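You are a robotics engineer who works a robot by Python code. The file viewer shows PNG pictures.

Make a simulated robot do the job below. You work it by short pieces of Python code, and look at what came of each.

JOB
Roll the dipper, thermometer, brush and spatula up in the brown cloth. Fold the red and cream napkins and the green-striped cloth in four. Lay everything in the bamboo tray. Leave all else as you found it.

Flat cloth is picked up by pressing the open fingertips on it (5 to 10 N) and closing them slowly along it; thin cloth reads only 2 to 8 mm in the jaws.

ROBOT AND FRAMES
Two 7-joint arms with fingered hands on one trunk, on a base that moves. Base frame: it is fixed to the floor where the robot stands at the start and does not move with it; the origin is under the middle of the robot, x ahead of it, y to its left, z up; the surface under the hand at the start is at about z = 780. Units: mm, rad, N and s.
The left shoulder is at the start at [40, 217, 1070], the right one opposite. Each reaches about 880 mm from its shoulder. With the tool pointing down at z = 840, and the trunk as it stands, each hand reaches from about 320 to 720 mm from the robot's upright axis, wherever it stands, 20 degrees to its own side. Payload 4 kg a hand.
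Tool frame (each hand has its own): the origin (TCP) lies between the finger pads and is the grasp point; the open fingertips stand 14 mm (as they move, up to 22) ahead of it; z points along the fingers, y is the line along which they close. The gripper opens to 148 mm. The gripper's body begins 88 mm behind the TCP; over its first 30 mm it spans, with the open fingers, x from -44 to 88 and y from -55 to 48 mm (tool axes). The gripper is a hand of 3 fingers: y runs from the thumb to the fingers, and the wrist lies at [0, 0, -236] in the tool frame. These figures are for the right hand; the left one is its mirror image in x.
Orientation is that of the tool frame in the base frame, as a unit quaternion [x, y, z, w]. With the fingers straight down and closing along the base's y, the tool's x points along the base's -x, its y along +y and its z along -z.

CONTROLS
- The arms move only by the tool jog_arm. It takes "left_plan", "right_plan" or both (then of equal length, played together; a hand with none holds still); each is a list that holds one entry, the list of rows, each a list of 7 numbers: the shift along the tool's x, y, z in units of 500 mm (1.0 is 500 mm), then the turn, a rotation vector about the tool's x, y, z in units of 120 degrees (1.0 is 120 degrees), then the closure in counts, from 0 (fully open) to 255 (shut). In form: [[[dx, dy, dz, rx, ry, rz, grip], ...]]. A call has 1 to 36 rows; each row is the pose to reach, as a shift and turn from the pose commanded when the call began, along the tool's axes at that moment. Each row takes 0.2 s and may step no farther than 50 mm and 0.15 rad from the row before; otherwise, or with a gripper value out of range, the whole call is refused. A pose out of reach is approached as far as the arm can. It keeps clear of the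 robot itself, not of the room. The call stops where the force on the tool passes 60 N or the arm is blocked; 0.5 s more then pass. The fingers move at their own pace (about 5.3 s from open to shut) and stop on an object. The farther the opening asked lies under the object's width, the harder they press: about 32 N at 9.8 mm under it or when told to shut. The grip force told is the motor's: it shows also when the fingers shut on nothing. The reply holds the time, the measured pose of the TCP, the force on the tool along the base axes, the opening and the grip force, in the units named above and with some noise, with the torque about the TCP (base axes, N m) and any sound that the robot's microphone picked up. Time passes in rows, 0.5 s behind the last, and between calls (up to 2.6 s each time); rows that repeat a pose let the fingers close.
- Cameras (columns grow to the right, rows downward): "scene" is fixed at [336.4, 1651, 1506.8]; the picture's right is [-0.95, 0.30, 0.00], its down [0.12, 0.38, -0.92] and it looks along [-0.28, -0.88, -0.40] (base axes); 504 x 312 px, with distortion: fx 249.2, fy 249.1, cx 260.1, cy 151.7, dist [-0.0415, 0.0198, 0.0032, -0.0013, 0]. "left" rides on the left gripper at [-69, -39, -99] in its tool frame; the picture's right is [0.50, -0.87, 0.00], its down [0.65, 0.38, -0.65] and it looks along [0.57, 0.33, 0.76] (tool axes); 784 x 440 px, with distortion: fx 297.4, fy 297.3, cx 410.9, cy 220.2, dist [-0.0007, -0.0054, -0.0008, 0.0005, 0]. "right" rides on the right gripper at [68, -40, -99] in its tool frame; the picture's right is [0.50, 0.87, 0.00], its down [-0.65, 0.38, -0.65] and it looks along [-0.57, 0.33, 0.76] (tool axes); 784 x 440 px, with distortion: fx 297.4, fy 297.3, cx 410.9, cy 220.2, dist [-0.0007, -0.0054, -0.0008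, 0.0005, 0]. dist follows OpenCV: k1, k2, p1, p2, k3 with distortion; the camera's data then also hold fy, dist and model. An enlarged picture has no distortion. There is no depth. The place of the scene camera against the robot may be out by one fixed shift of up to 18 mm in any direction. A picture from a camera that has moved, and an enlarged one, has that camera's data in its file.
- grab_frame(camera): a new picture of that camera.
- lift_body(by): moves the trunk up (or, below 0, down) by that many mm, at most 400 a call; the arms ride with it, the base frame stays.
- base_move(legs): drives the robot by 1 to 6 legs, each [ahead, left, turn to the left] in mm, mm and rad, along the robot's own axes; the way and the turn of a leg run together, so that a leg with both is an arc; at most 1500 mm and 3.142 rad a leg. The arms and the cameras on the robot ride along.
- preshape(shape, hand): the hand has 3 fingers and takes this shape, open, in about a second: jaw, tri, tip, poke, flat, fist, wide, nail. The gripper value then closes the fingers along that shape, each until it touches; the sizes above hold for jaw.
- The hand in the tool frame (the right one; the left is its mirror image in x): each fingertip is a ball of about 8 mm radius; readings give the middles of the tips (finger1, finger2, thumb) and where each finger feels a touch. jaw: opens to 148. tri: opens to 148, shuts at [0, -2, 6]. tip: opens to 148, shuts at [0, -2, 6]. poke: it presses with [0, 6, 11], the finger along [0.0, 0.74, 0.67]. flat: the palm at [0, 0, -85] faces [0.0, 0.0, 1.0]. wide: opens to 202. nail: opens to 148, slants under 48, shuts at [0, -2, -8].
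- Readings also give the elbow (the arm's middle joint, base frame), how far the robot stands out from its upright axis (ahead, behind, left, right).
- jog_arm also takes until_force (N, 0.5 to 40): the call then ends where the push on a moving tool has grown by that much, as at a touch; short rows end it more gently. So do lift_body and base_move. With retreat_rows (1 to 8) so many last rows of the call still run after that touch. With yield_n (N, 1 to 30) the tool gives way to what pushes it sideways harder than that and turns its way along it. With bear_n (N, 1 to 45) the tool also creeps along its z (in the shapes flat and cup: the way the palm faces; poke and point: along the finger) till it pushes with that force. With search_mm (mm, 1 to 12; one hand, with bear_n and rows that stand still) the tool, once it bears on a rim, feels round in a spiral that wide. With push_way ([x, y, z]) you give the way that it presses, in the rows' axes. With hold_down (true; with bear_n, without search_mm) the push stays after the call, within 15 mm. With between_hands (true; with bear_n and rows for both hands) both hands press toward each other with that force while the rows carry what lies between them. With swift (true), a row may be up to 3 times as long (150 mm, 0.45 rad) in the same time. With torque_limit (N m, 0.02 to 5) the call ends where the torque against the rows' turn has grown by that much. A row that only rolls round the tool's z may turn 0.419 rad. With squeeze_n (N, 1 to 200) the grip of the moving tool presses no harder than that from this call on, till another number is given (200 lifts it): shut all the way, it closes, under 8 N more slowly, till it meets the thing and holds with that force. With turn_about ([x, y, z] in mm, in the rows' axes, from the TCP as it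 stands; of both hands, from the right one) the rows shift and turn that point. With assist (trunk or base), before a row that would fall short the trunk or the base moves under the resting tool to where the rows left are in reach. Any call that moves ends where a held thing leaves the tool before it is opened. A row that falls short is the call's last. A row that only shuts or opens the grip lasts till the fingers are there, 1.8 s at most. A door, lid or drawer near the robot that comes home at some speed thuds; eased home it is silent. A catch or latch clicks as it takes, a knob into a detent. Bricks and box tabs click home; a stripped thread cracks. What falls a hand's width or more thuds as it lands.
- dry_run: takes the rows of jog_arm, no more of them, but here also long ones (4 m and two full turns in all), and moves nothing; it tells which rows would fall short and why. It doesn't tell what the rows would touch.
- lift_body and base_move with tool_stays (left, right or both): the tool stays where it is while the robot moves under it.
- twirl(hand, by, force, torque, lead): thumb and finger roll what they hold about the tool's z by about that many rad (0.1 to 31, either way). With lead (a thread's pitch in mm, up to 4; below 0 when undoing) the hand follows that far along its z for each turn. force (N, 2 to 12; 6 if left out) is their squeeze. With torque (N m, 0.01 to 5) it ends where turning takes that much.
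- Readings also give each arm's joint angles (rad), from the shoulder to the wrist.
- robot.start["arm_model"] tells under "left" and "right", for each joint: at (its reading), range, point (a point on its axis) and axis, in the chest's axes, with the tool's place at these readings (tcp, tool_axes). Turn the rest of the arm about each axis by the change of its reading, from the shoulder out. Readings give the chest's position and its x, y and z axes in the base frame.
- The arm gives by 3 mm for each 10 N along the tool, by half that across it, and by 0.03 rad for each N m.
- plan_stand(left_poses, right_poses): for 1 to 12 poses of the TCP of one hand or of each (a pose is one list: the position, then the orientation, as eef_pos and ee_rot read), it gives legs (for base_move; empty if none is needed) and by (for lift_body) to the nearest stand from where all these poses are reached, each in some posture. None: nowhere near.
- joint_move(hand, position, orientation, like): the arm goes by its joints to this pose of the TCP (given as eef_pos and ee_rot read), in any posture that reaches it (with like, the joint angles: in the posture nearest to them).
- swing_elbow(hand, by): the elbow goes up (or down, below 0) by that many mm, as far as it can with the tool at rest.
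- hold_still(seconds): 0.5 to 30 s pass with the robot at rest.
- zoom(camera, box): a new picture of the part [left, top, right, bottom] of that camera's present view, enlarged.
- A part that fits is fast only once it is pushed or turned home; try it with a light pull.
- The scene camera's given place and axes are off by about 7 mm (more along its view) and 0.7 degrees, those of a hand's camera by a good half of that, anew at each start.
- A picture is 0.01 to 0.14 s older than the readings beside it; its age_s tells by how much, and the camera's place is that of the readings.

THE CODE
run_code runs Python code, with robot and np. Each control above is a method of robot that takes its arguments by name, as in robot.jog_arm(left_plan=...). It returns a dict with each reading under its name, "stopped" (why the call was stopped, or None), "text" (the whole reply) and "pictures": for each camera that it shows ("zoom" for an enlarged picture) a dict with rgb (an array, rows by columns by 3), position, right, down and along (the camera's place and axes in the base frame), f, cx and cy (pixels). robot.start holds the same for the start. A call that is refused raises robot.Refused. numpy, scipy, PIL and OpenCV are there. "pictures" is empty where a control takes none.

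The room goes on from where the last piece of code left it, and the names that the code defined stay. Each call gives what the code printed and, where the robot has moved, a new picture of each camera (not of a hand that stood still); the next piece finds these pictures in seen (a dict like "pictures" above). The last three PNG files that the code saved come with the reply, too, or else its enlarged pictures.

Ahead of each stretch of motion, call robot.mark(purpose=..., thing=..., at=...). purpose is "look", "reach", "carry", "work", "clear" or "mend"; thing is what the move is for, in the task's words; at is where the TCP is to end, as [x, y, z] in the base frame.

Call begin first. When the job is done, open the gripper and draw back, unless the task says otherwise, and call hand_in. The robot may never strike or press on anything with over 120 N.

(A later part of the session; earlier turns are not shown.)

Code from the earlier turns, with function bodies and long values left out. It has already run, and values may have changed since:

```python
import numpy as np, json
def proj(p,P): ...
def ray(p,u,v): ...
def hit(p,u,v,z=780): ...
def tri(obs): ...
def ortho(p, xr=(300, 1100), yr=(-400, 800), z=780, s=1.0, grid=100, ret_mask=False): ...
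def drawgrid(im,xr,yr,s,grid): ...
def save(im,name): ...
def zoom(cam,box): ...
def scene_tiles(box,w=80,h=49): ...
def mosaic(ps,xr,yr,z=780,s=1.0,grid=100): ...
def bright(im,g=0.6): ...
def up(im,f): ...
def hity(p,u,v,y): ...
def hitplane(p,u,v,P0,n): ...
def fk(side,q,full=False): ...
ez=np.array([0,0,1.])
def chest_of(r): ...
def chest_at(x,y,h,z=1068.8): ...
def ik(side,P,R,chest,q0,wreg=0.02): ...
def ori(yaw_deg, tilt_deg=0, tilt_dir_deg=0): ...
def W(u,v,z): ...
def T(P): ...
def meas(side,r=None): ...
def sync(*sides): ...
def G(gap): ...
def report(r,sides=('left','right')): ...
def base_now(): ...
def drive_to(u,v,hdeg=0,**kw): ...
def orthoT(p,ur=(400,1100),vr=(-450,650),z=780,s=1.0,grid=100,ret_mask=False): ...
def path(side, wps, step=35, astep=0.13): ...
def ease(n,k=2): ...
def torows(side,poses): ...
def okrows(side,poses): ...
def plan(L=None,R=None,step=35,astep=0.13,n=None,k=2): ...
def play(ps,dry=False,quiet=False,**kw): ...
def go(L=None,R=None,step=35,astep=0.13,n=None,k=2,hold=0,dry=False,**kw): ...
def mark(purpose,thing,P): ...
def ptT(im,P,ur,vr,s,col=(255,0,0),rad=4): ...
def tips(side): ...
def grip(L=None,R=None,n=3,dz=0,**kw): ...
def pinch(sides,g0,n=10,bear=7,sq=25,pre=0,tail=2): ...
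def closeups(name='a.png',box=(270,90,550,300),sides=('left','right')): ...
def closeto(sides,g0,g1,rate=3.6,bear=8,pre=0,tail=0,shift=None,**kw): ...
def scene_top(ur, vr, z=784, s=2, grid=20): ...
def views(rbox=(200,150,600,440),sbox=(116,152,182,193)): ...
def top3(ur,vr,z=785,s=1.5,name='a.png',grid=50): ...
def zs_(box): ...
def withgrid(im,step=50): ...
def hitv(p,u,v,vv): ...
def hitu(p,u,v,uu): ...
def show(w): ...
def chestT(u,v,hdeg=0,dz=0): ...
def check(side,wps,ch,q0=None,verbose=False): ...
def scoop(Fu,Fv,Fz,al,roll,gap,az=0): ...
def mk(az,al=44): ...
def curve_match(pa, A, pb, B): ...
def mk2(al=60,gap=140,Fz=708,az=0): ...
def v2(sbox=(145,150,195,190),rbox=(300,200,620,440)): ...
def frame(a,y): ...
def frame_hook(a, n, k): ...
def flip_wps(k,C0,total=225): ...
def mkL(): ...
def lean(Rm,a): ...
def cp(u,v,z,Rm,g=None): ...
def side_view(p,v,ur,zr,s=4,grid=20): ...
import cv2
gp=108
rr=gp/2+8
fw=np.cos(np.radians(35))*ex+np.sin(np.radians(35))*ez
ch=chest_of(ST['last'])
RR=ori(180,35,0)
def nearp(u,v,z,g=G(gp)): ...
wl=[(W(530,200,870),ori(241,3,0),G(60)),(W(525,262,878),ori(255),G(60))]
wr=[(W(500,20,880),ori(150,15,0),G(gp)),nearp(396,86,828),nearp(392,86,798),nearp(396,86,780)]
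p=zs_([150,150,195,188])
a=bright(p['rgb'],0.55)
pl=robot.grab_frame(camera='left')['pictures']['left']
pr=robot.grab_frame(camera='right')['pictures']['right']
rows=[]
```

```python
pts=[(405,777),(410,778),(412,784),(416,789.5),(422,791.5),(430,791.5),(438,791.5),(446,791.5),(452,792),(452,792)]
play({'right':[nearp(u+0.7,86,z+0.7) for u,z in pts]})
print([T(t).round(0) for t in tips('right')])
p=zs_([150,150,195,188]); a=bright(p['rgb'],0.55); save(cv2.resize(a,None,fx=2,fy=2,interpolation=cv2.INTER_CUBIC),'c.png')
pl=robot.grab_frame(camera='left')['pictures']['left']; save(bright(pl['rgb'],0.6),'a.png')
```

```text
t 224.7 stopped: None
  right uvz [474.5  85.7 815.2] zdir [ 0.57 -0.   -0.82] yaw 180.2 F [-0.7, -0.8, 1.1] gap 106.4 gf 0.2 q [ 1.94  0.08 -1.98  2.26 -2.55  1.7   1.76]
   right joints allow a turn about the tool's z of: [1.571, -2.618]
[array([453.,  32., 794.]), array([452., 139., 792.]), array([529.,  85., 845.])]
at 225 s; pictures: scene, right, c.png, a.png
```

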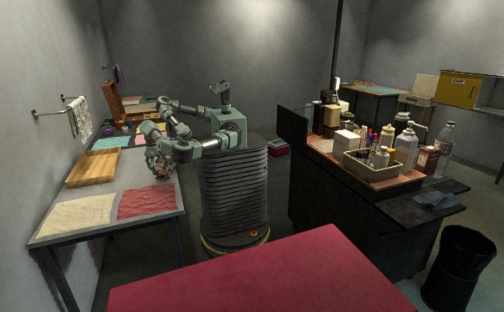

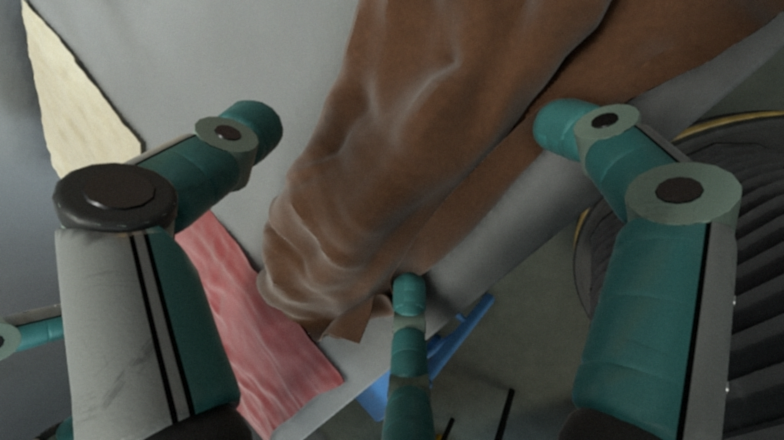

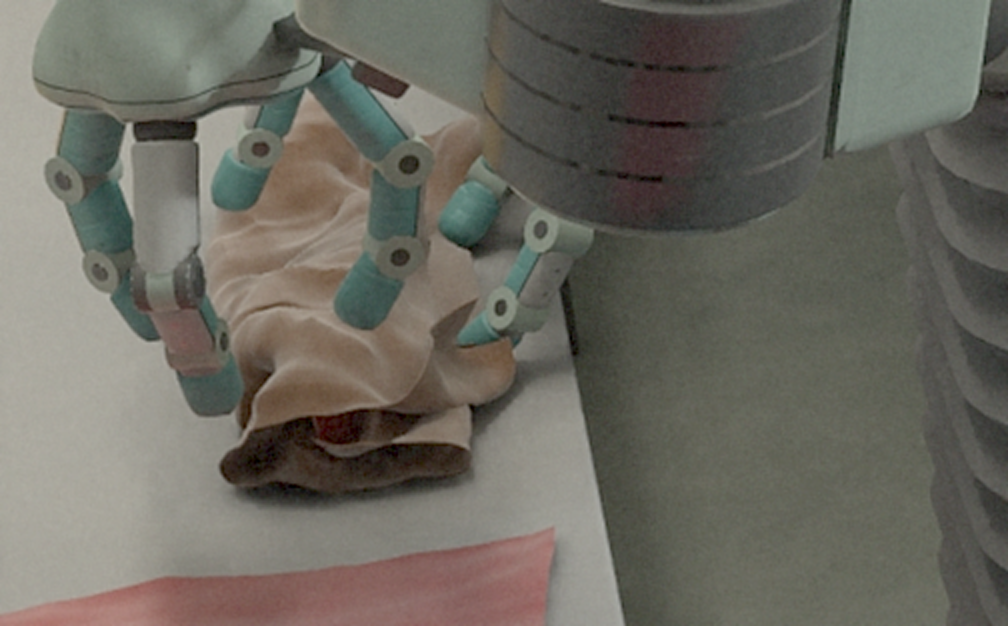

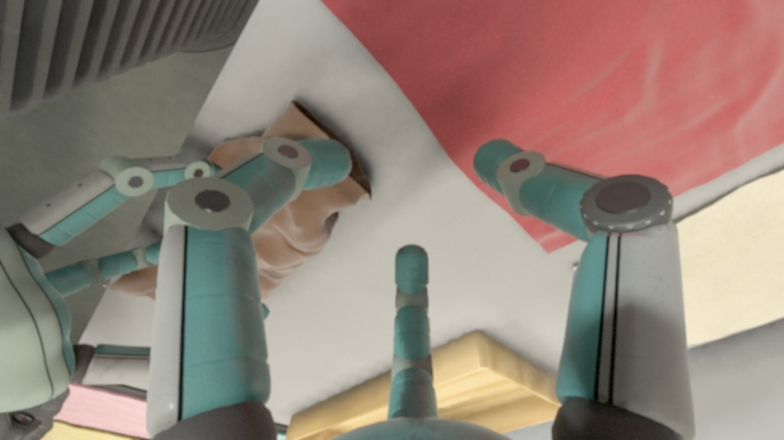

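```python
zr=zoom('right',[240,0,784,360])
save(cv2.resize(bright(zr['rgb'],0.55),None,fx=1.8,fy=1.8,interpolation=cv2.INTER_CUBIC),'b.png')
pl,pr=top3((390,580),(-110,280),z=792,s=1.65,name='a.png')
p=zs_([155,160,182,182]); a=bright(p['rgb'],0.55); save(cv2.resize(a,None,fx=2,fy=2,interpolation=cv2.INTER_CUBIC),'c.png')
```

```text
at 225 s; pictures: b.png, a.png, c.png
```

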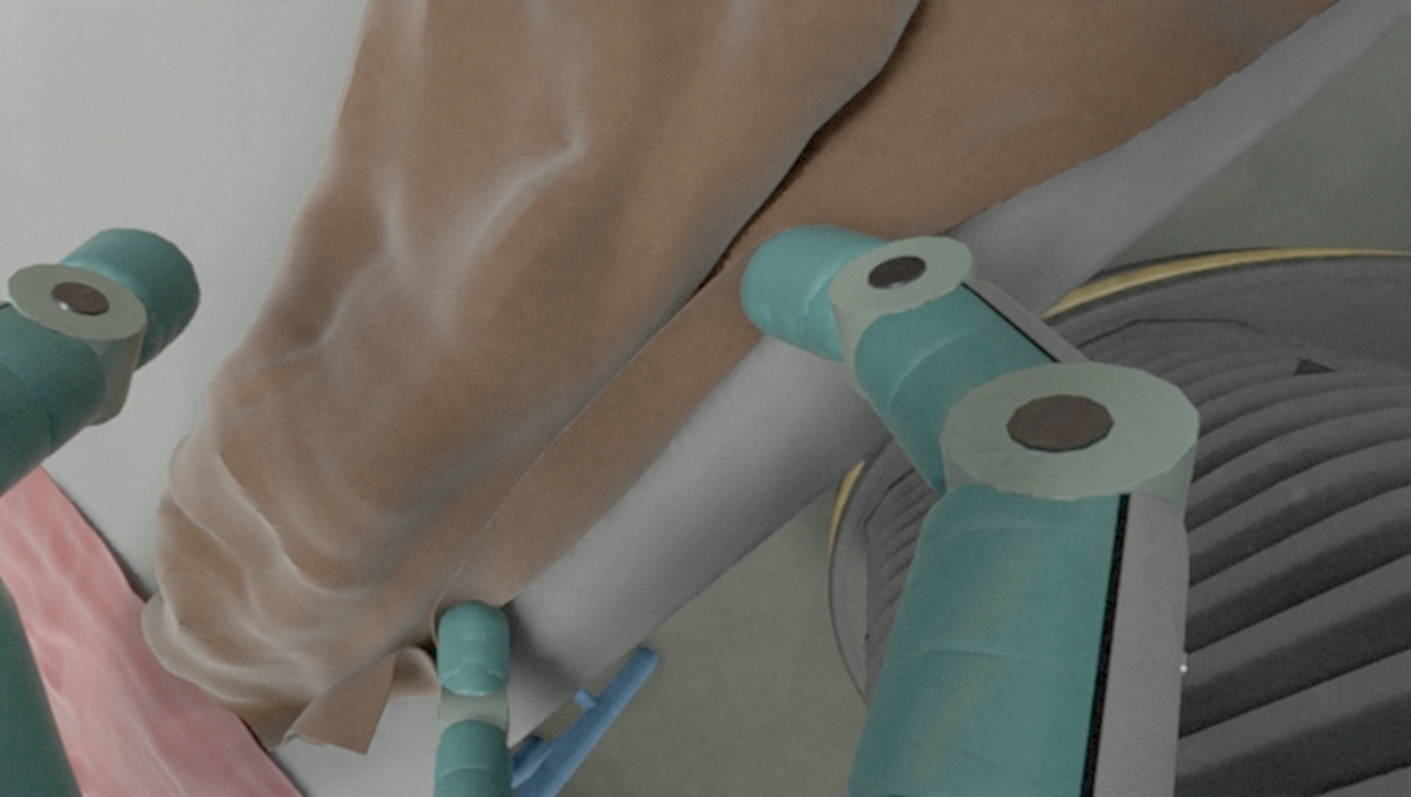

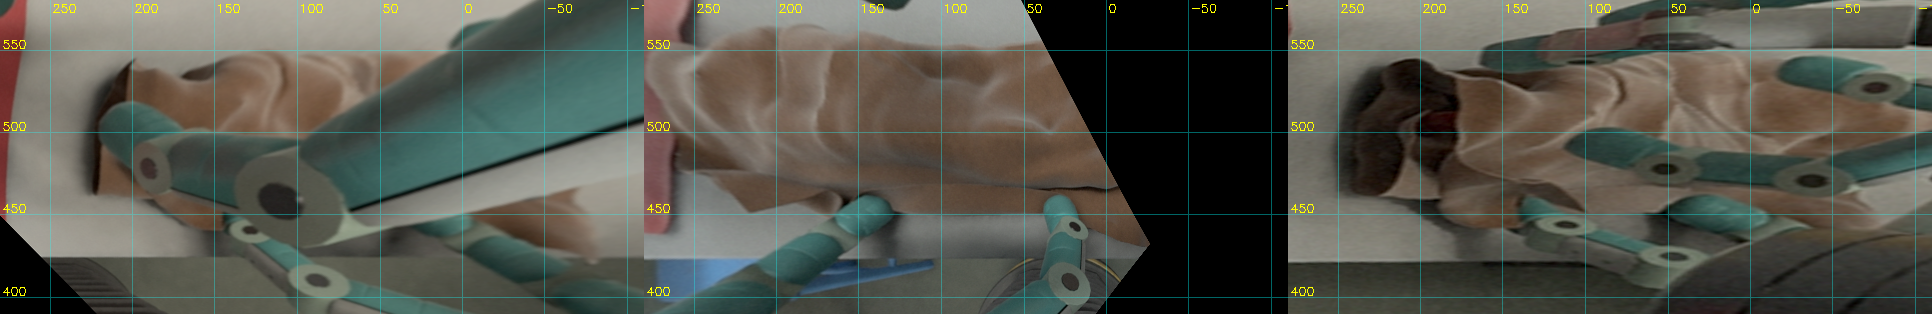

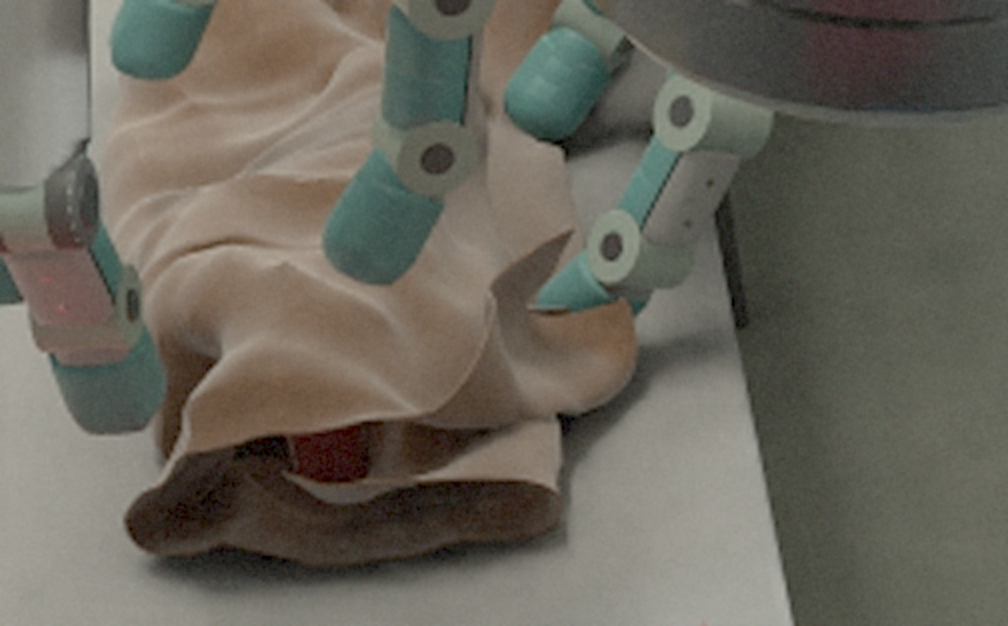

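```python
print(zr['rgb'].shape,p['rgb'].shape)
def triT(*obs):
    r=tri(list(obs)); 
    try: P=r[0] if len(r)==2 else r
    except: P=r
    return T(P).round(1), (r[1] if len(r)==2 else None)
print(triT((zr,365/1.8,752/1.8),(p,572/2,232/2)))
print(triT((zr,300/1.8,738/1.8),(p,492/2,290/2)))
print(triT((zr,392/1.8,660/1.8),(p,527/2,300/2)))
```

```text
(443, 784, 3) (313, 504, 3)
(array([450.9, 166.9, 822.9]), [np.float64(0.2918802204051663), np.float64(0.29188022040529693)])
(array([467.2, 186.8, 821.9]), [np.float64(0.5763919744763933), np.float64(0.5763919744763971)])
(array([462.4, 157.7, 804.4]), [np.float64(0.696078089150186), np.float64(0.6960780891501949)])
at 225 s; pictures: none, as the robot has not moved
```

```python
RL=ori(259)
mark('mend','left corner of the outer layer of the roll',W(460,177,823))
go(L=[(W(505,235,880),ori(256),G(36)),(W(468,186,868),RL,G(36)),(W(460,177,848),RL,G(36))],R=[nearp(430,82,798),nearp(400,66,803),nearp(392,56,805)],n=10,hold=1,squeeze_n=6)
print([T(t).round(0) for t in tips('left')])
p=zs_([150,150,195,188]); a=bright(p['rgb'],0.55); save(cv2.resize(a,None,fx=2,fy=2,interpolation=cv2.INTER_CUBIC),'c.png')
```

```text
t 227.4 stopped: None
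  left uvz [459.9 176.6 848.1] zdir [ 0. -0. -1.] yaw 258.7 F [0.1, -0.3, 0.4] gap 34.7 gf 0.1 q [ 1.55  0.5  -1.33  2.04 -2.29  2.23  2.12]
  right uvz [413.8  55.3 827.5] zdir [ 0.57 -0.   -0.82] yaw 180.2 F [-0.8, -0.2, -0.4] gap 106.4 gf 0.2 q [ 1.98  0.07 -1.94  2.5  -2.58  1.83  1.91]
   left joints allow a turn about the tool's z of: [5.236, -1.222] | right joints allow a turn about the tool's z of: [1.396, -2.443]
[array([436., 168., 842.]), array([479., 159., 842.]), array([465., 202., 842.])]
at 227 s; pictures: scene, right, left, c.png
```

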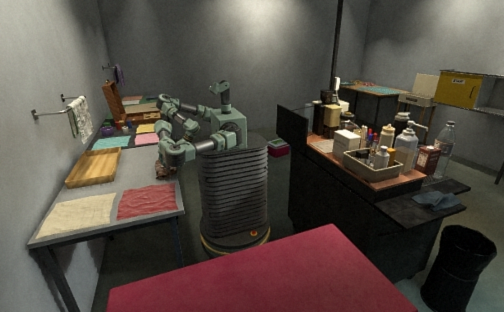

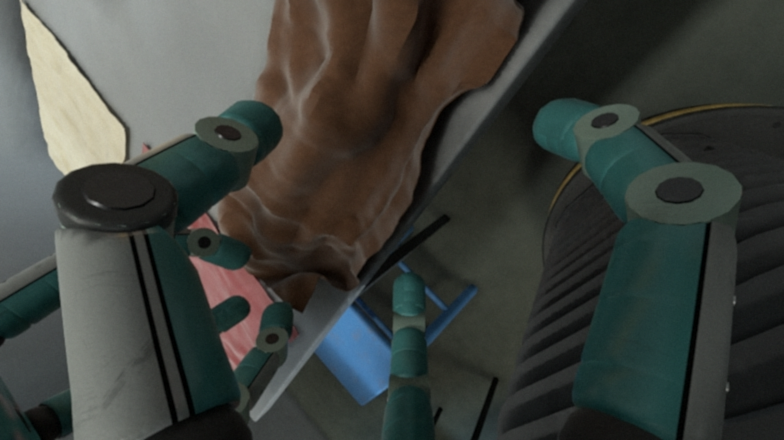

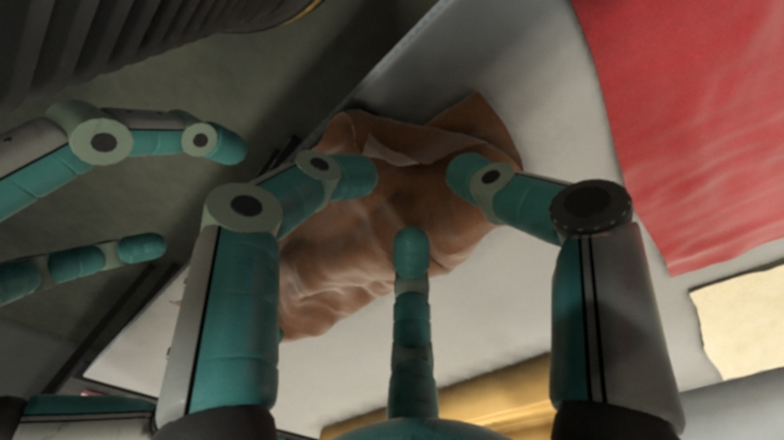

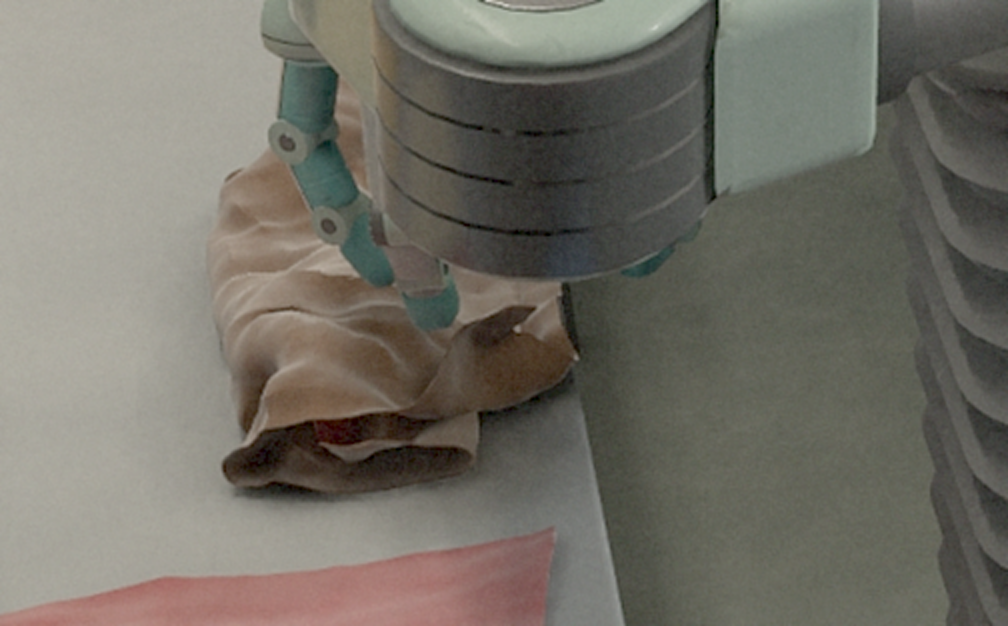

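```python
zl=zoom('left',[290,70,540,250]); save(cv2.resize(bright(zl['rgb'],0.55),None,fx=1.5,fy=1.5,interpolation=cv2.INTER_CUBIC),'a.png')
zr=zoom('right',[190,200,430,360]); save(cv2.resize(bright(zr['rgb'],0.55),None,fx=1.5,fy=1.5,interpolation=cv2.INTER_CUBIC),'b.png')
p=zs_([160,163,180,180]); a=bright(p['rgb'],0.55); save(cv2.resize(a,None,fx=2,fy=2,interpolation=cv2.INTER_CUBIC),'c.png')
```

```text
at 227 s; pictures: a.png, b.png, c.png
```

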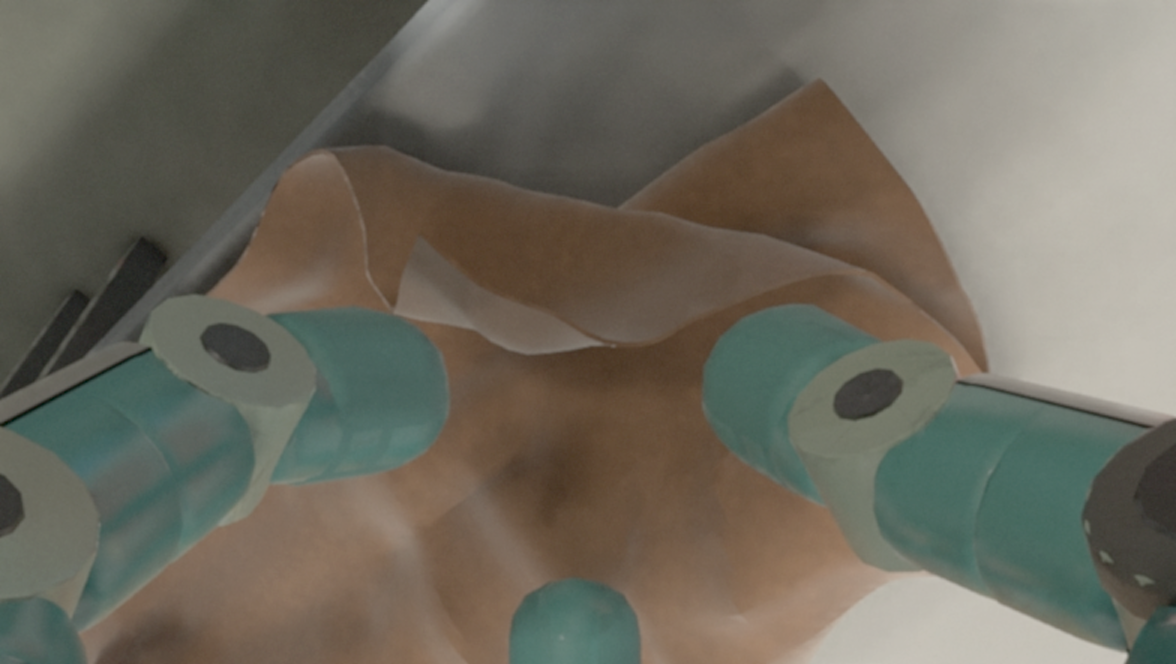

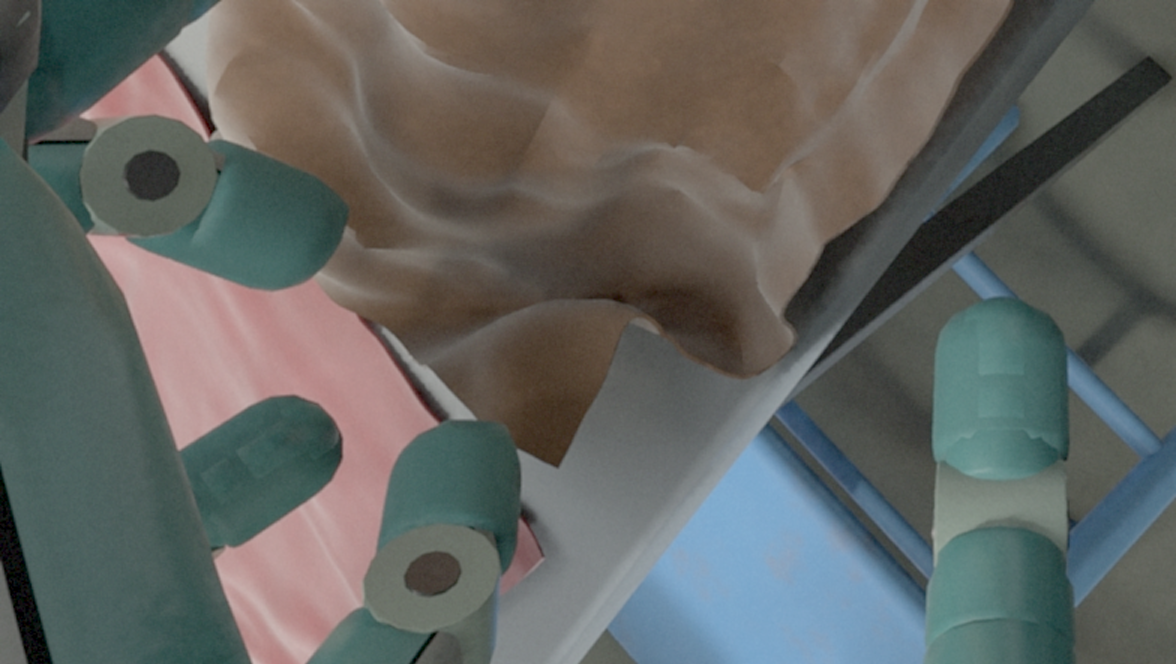

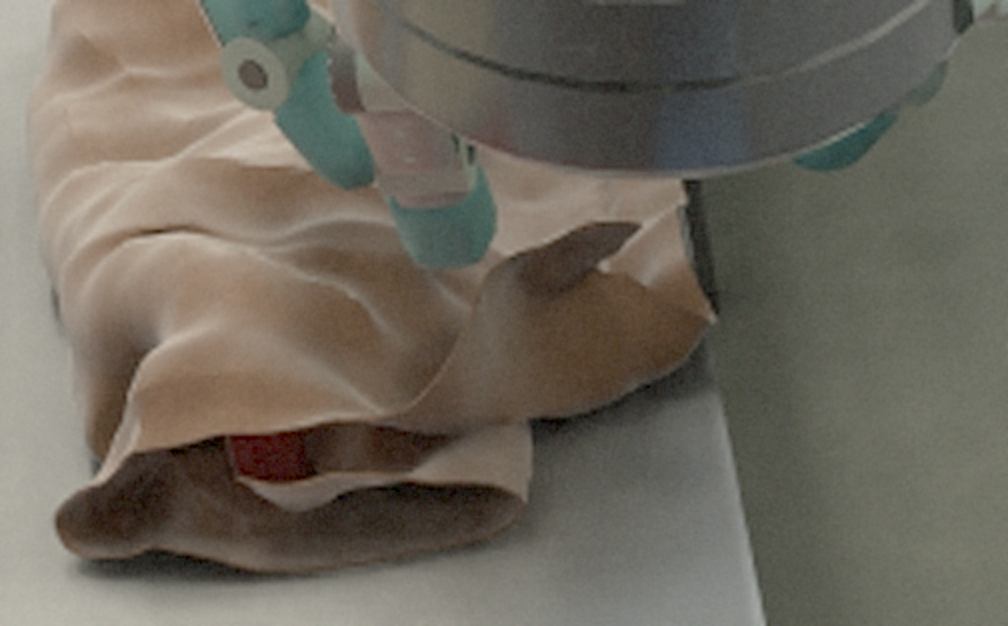

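```python
print('tip',triT((zl,418/1.5,238/1.5),(zr,557/1.5,467/1.5),(p,640/2,228/2)))
print('junction',triT((zl,397/1.5,315/1.5),(zr,635/1.5,320/1.5),(p,600/2,268/2)))
print('ridge',triT((zl,620/1.5,345/1.5),(p,500/2,262/2)))
print('lobe',triT((zl,328/1.5,150/1.5),(zr,792/1.5,340/1.5),(p,714/2,318/2)))
print('side',triT((zl,850/1.5,272/1.5),(p,400/2,412/2)))
print('inner loop',triT((zl,820/1.5,80/1.5),(p,530/2,495/2)))
```

```text
tip (array([431.3, 179. , 823.6]), [np.float64(1.7500287144725426), np.float64(1.6403478975653427), np.float64(2.2250300859603187)])
junction (array([440.4, 161.2, 807.2]), [np.float64(1.6027709687977507), np.float64(0.8909537290095454), np.float64(1.9027035009257123)])
ridge (array([458.1, 185.8, 822.4]), [np.float64(0.6457179349129102), np.float64(0.6457179349129099)])
lobe (array([420.9, 161.1, 788.6]), [np.float64(1.7272889337433686), np.float64(1.1346099054884151), np.float64(1.9070023685720752)])
side (array([479.2, 211.3, 805.9]), [np.float64(0.3008324698064337), np.float64(0.30083246980647577)])
inner loop (array([459.4, 221.8, 789.5]), [np.float64(0.9512687787904283), np.float64(0.9512687787904073)])
at 227 s; pictures: none, as the robot has not moved
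```

```python
go(L=[(W(447,180,838),RL,G(36)),(W(445,179,820),RL,G(36))],step=9,quiet=True)
r=grip(L=255,n=2,squeeze_n=6)
r=grip(L=255,n=2,squeeze_n=10)
go(L=[(W(450,186,845),RL,255),(W(470,200,872),RL,255)],step=10,hold=1)
p=zs_([145,145,195,188]); a=bright(p['rgb'],0.55); save(cv2.resize(a,None,fx=2,fy=2,interpolation=cv2.INTER_CUBIC),'c.png')
pr=robot.grab_frame(camera='right')['pictures']['right']; save(bright(pr['rgb'],0.6),'a.png')
```

```text
t 231.5 stopped: None
  left uvz [445.1 178.7 819.7] zdir [ 0. -0. -1.] yaw 258.7 F [0.1, 0.0, 0.4] gap 0.0 gf 5.7 q [ 1.48  0.52 -1.35  2.11 -2.33  2.2   2.18]
   left_mean force: [0.06, 0.19, 0.68] | right_mean force: [-0.86, -0.19, -0.27] | left joints allow a turn about the tool's z of: [5.411, -1.222]
t 232.0 stopped: None
  left uvz [445.1 178.7 819.7] zdir [ 0. -0. -1.] yaw 258.7 F [-0.2, 0.2, 0.8] gap 0.0 gf 9.5 q [ 1.48  0.52 -1.35  2.11 -2.33  2.2   2.18]
   left_mean force: [0.11, 0.14, 0.66] | right_mean force: [-0.85, -0.19, -0.28] | left joints allow a turn about the tool's z of: [5.411, -1.222]
t 234.2 stopped: None
  left uvz [469.8 199.4 872.2] zdir [ 0. -0. -1.] yaw 258.7 F [-0.1, -0.2, 0.5] gap 0.0 gf 10.6 q [ 1.61  0.56 -1.33  2.01 -2.24  2.25  2.04]
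   left joints allow a turn about the tool's z of: [5.236, -1.396]
at 234 s; pictures: scene, left, c.png, a.png
```

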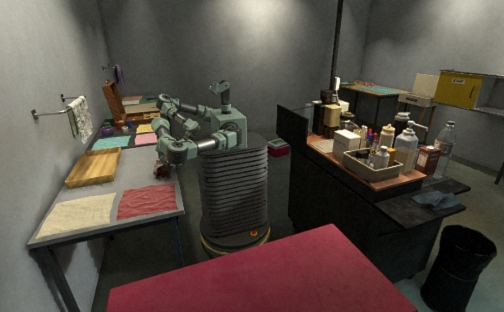

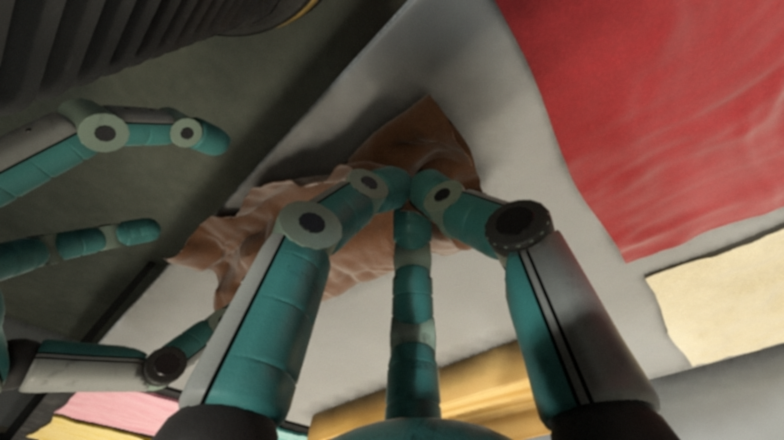

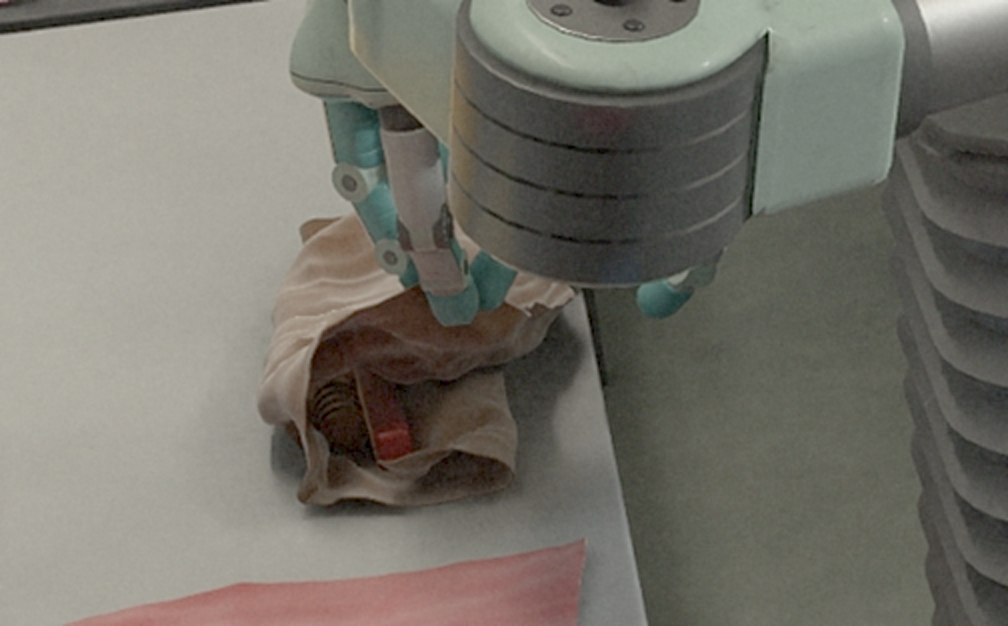

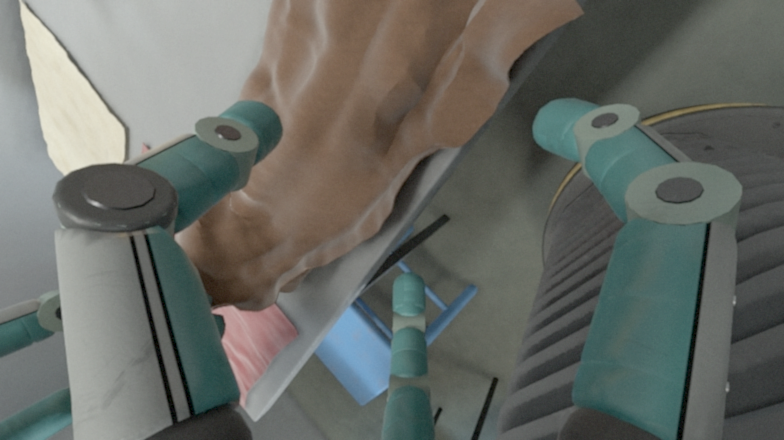

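```python
go(L=[(W(505,210,895),RL,255),(W(555,220,900),RL,255),(W(600,226,880),RL,255)],R=[(W(400,60,825),RR,G(40)),(W(398,85,820),RR,G(40))],n=12,hold=1,squeeze_n=10)
p=zs_([135,140,195,188]); a=bright(p['rgb'],0.55); save(cv2.resize(a,None,fx=2,fy=2,interpolation=cv2.INTER_CUBIC),'c.png')
print([T(t).round(0) for t in tips('right')])
```

```text
t 237.4 stopped: None
  left uvz [599.6 225.7 880.2] zdir [ 0. -0. -1.] yaw 258.7 F [-0.5, -0.4, 0.4] gap 0.0 gf 9.7 q [ 1.7   0.48 -1.47  1.45 -2.23  2.15  1.61]
  right uvz [397.3  84.6 819.8] zdir [ 0.57 -0.   -0.82] yaw 180.2 F [-0.7, -1.2, -0.1] gap 37.8 gf 0.1 q [ 1.97 -0.05 -1.92  2.46 -2.56  1.86  1.96]
   left joints allow a turn about the tool's z of: [4.712, -1.745] | right joints allow a turn about the tool's z of: [1.396, -2.094]
[array([389.,  61., 808.]), array([389., 109., 807.]), array([423.,  84., 830.])]
at 237 s; pictures: scene, right, left, c.png
```

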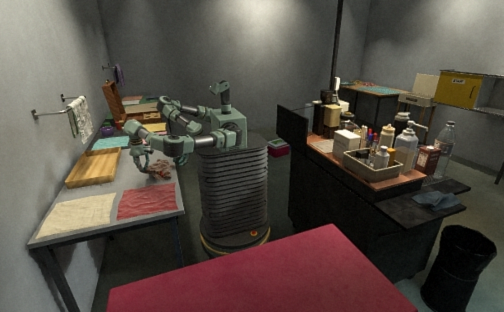

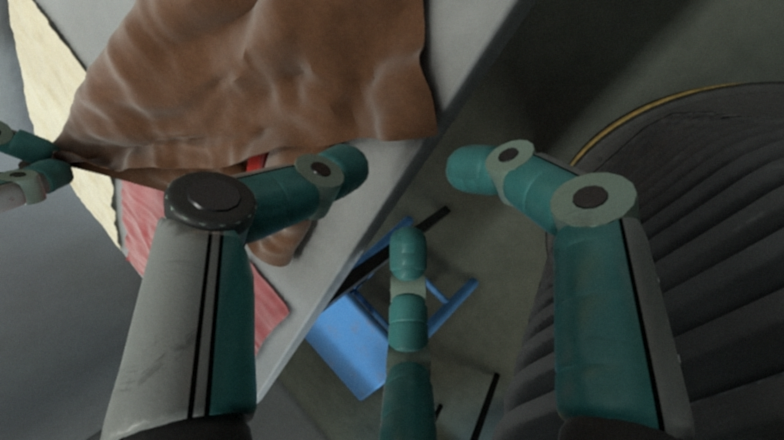

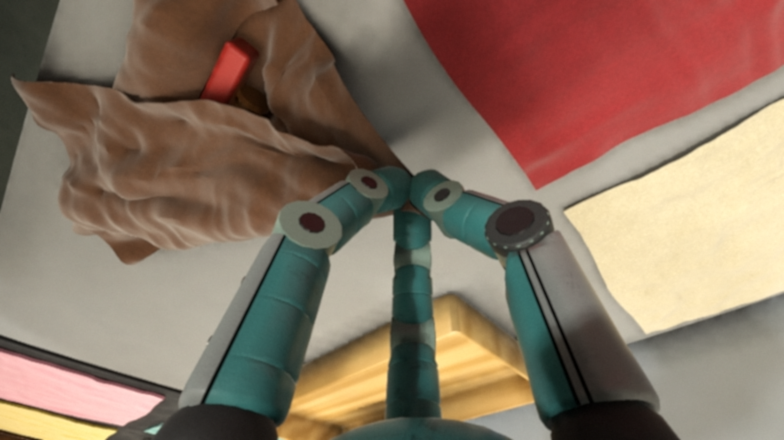

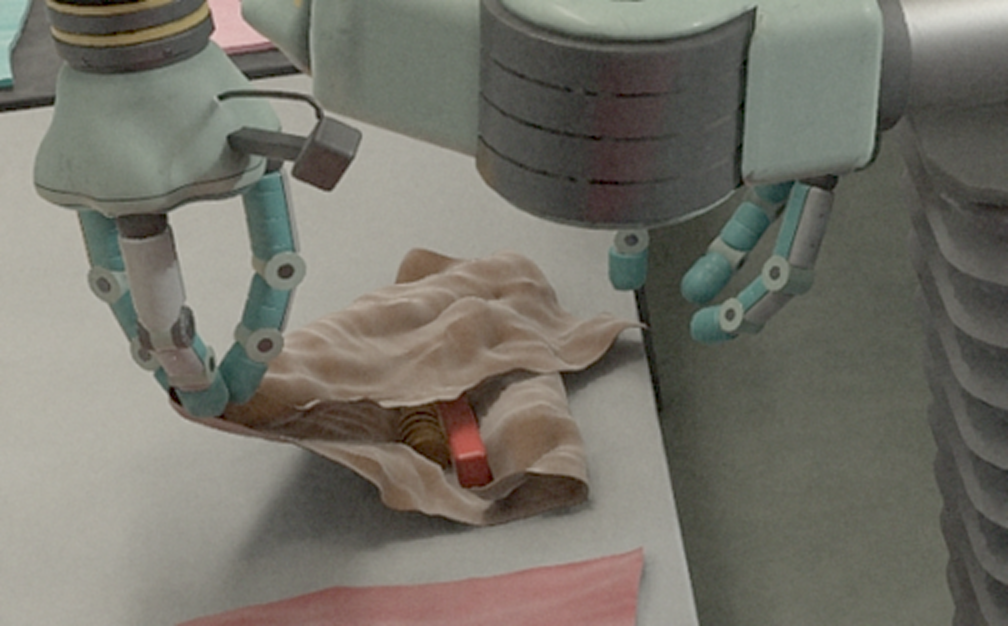

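```python
pl,pr=top3((390,660),(-110,280),z=800,s=1.6,name='a.png')
print('corner',triT((pr,436,136),(pl,11,75),(p,648/2,328/2)))
zr=zoom('right',[40,0,520,280]); save(cv2.resize(bright(zr['rgb'],0.55),None,fx=1.6,fy=1.6,interpolation=cv2.INTER_CUBIC),'b.png')
zl=zoom('left',[0,0,420,280]); save(cv2.resize(bright(zl['rgb'],0.55),None,fx=1.6,fy=1.6,interpolation=cv2.INTER_CUBIC),'c.png')
```

```text
corner (array([416.6,  64.2, 789.7]), [np.float64(1.3767376523965453), np.float64(0.09465955723113849), np.float64(1.4144044853441926)])
at 237 s; pictures: a.png, b.png, c.png
```

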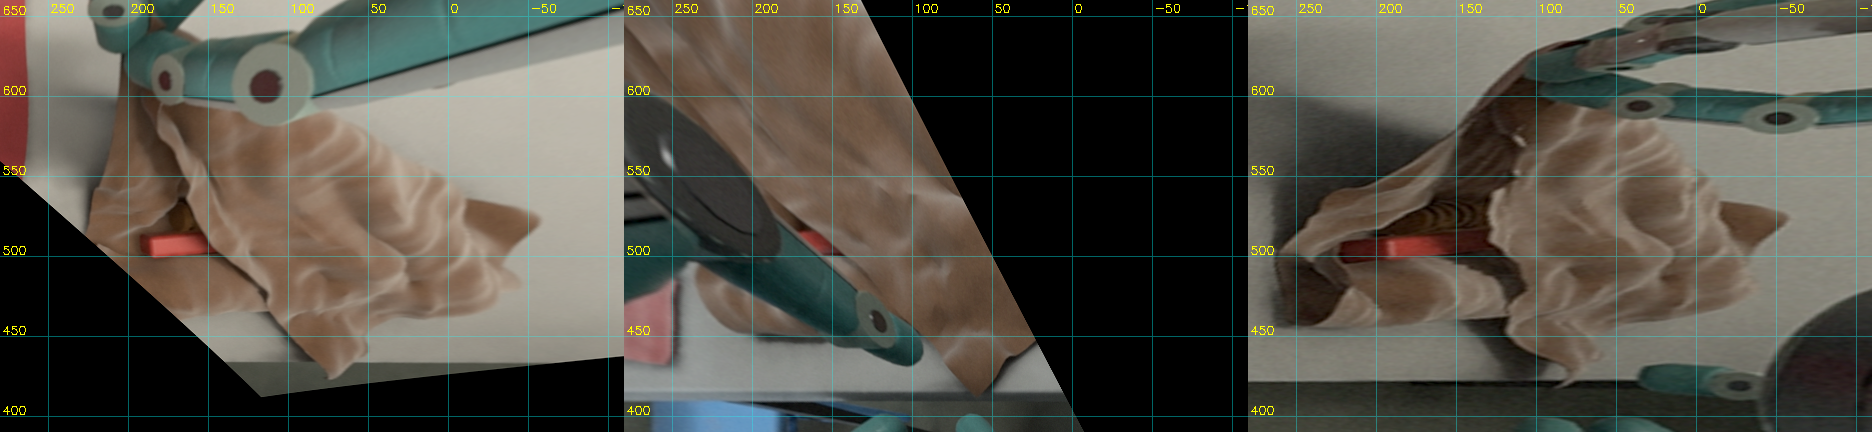

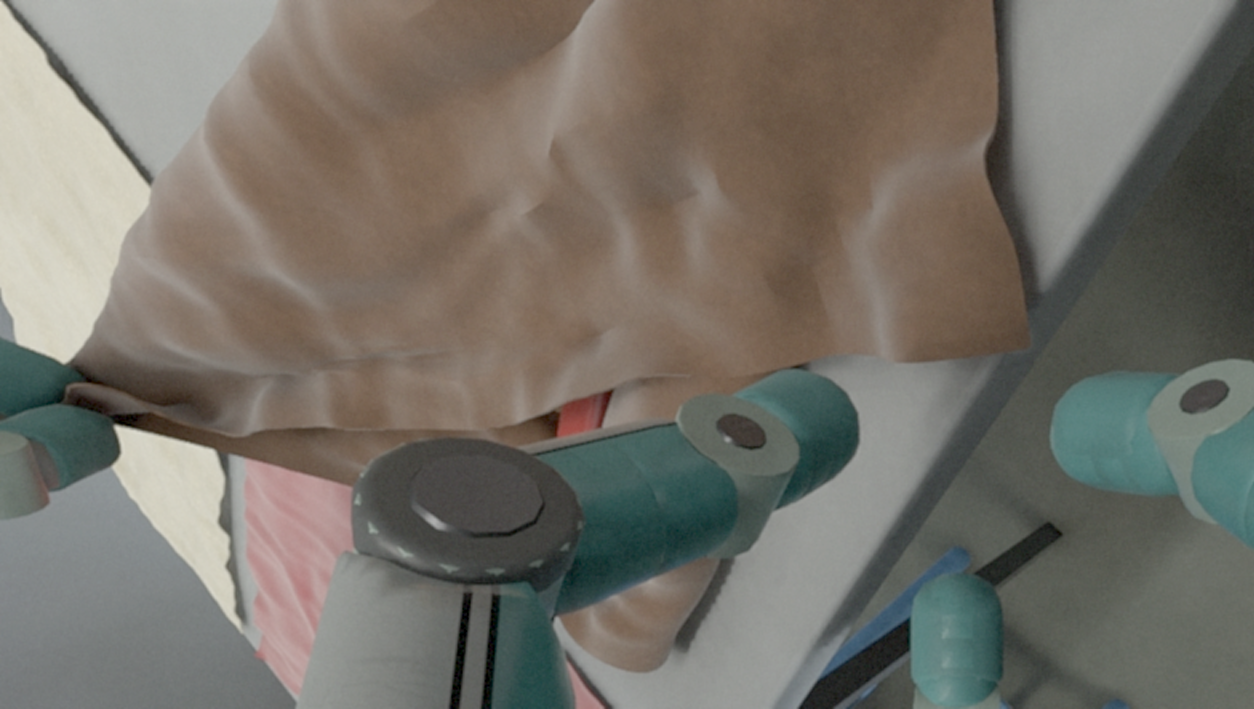

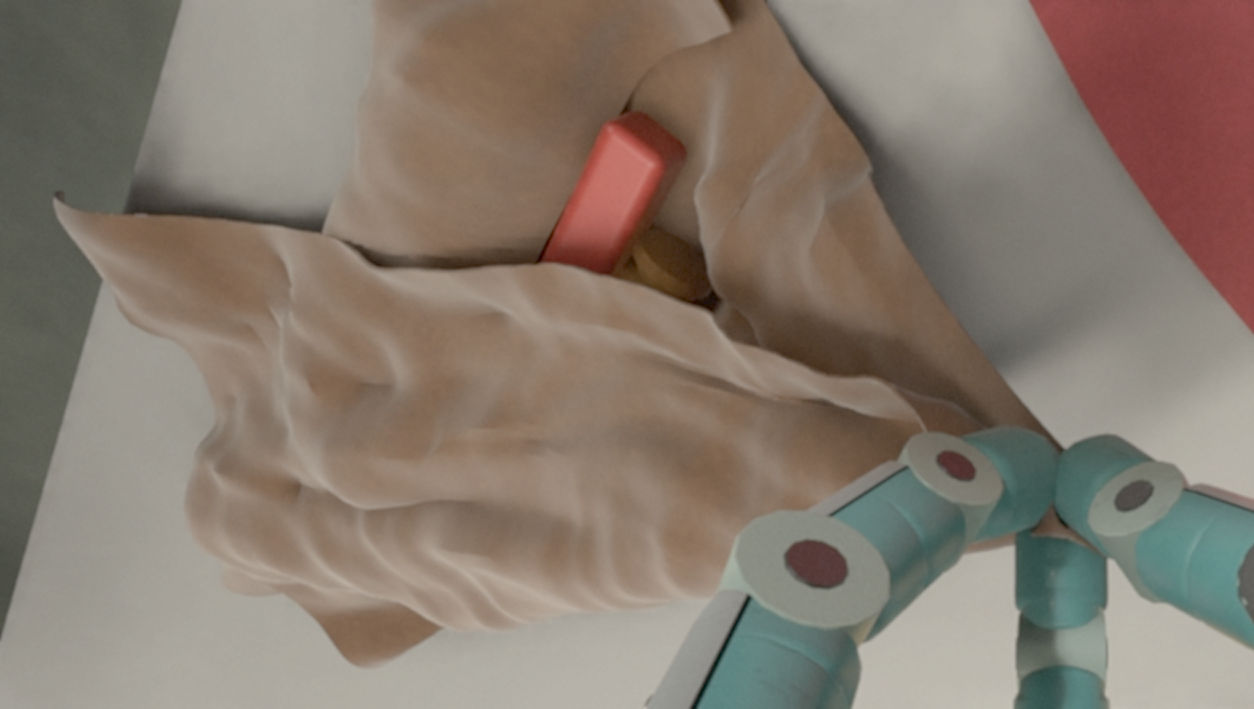

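```python
RR=ori(180,35,0)
def thumbp(u,v,z,gap): 
    r_=gap/2+8
    return (W(u,v,z)-r_*fw-6*RR[:,2],RR,G(gap))
mark('mend','right corner of the outer layer of the roll',thumbp(418,65,792,0)[0])
go(L=[(W(586,218,876),RL,255)],R=[thumbp(436,74,822,46),thumbp(444,69,806,46),thumbp(444,69,791.5,46)],n=8,quiet=True,squeeze_n=10)
seq=[(441,68.5,791.5,46),(437,68,791.5,44),(433,67.5,791.5,40),(429,67,791.5,34),(425,66.5,791.5,28),(422,66,791.5,22),(420,65.5,792,16),(418,65,792,10),(417,65,792,4),(417,65,792,0),(417,65,792,0),(417,65,792,0),(417,65,792,0)]
r=play({'right':[thumbp(*s) for s in seq]},squeeze_n=10)
print([T(t).round(0) for t in tips('right')])
p=zs_([150,150,195,188]); a=bright(p['rgb'],0.55); save(cv2.resize(a,None,fx=2,fy=2,interpolation=cv2.INTER_CUBIC),'c.png')
```

```text
t 242.2 stopped: None
  right uvz [406.5  64.7 792.4] zdir [ 0.57 -0.   -0.82] yaw 180.2 F [-0.3, -0.8, -0.7] gap 0.0 gf 3.0 q [ 1.91 -0.01 -2.02  2.49 -2.68  1.86  1.98]
   left_mean force: [0.31, 0.05, 0.11] | right_mean force: [-0.23, -0.7, -0.89] | right joints allow a turn about the tool's z of: [1.222, -1.92]
[array([407.,  58., 784.]), array([406.,  70., 785.]), array([416.,  65., 792.])]
at 242 s; pictures: scene, right, left, c.png
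```

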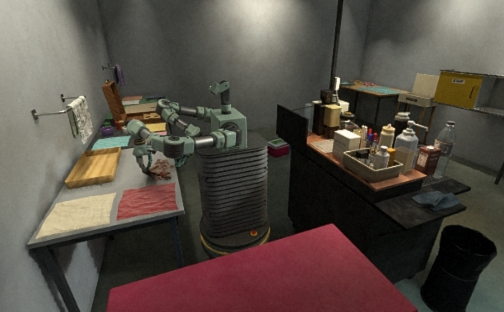

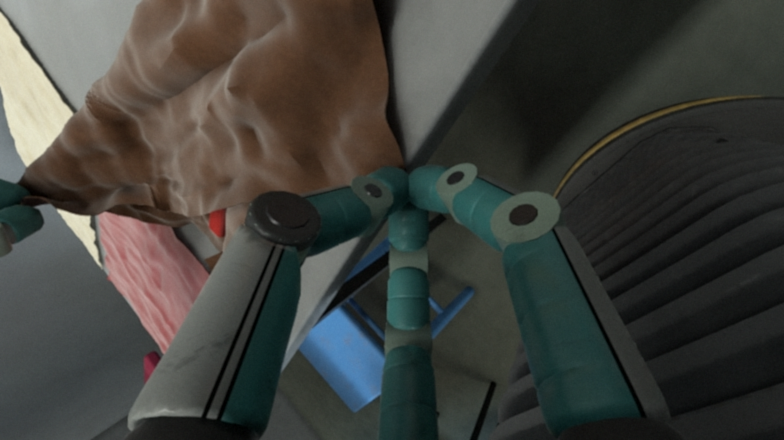

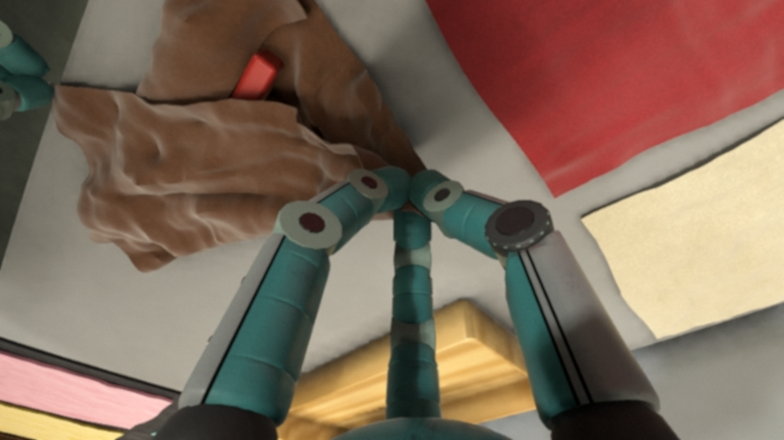

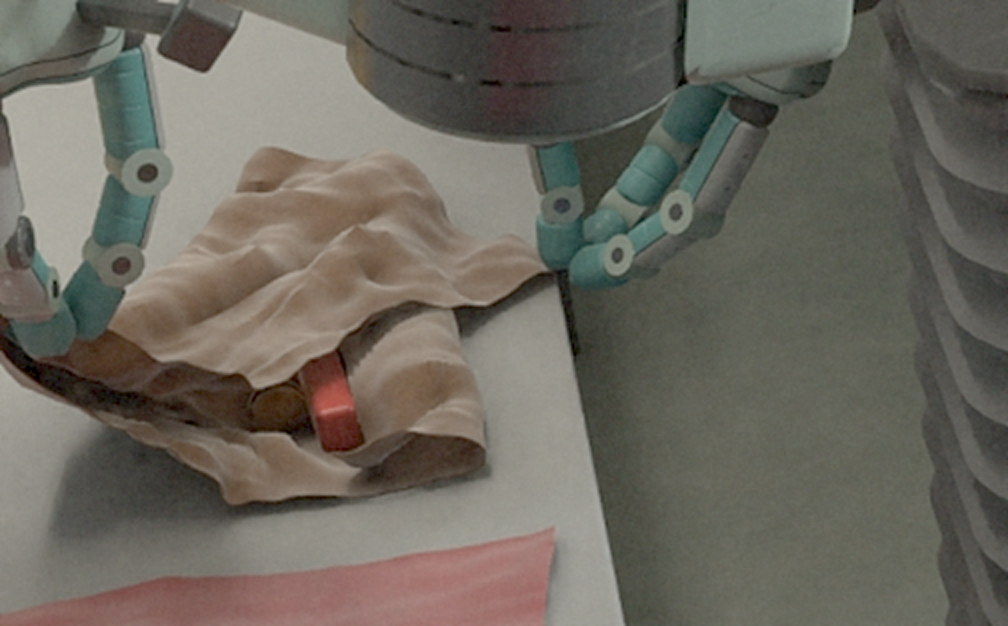

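```python
go(R=[thumbp(416,65,803,20),thumbp(428,67,812,44),thumbp(443,69,806,46),thumbp(444,69,792,46)],n=11,quiet=True,squeeze_n=10)
down=(RR.T@(-ez)).round(3).tolist()
r=play({'right':[thumbp(444,69,792,46)]*4+[thumbp(444-2.7*i,69-0.5*i,792,46) for i in range(1,9)]+[thumbp(422.4,65,792,46)]},bear_n=4,push_way=down)
print([T(t).round(0) for t in tips('right')])
p=zs_([150,150,195,188]); a=bright(p['rgb'],0.55); save(cv2.resize(a,None,fx=2,fy=2,interpolation=cv2.INTER_CUBIC),'c.png')
```

```text
off right [-0.1 -0.2 -4.5]
t 248.7 stopped: None
  right uvz [393.5  64.8 774.6] zdir [ 0.58 -0.   -0.82] yaw 180.0 F [1.4, 0.1, 4.9] gap 45.6 gf 0.0 q [ 1.87 -0.07 -2.07  2.51 -2.74  1.9   2.05]
   right_touch: [-, -, [0.0, -26.9, 12.0]] | right joints allow a turn about the tool's z of: [1.047, -1.571]
[array([384.,  38., 760.]), array([385.,  92., 761.]), array([422.,  64., 788.])]
at 249 s; pictures: scene, right, c.png
```

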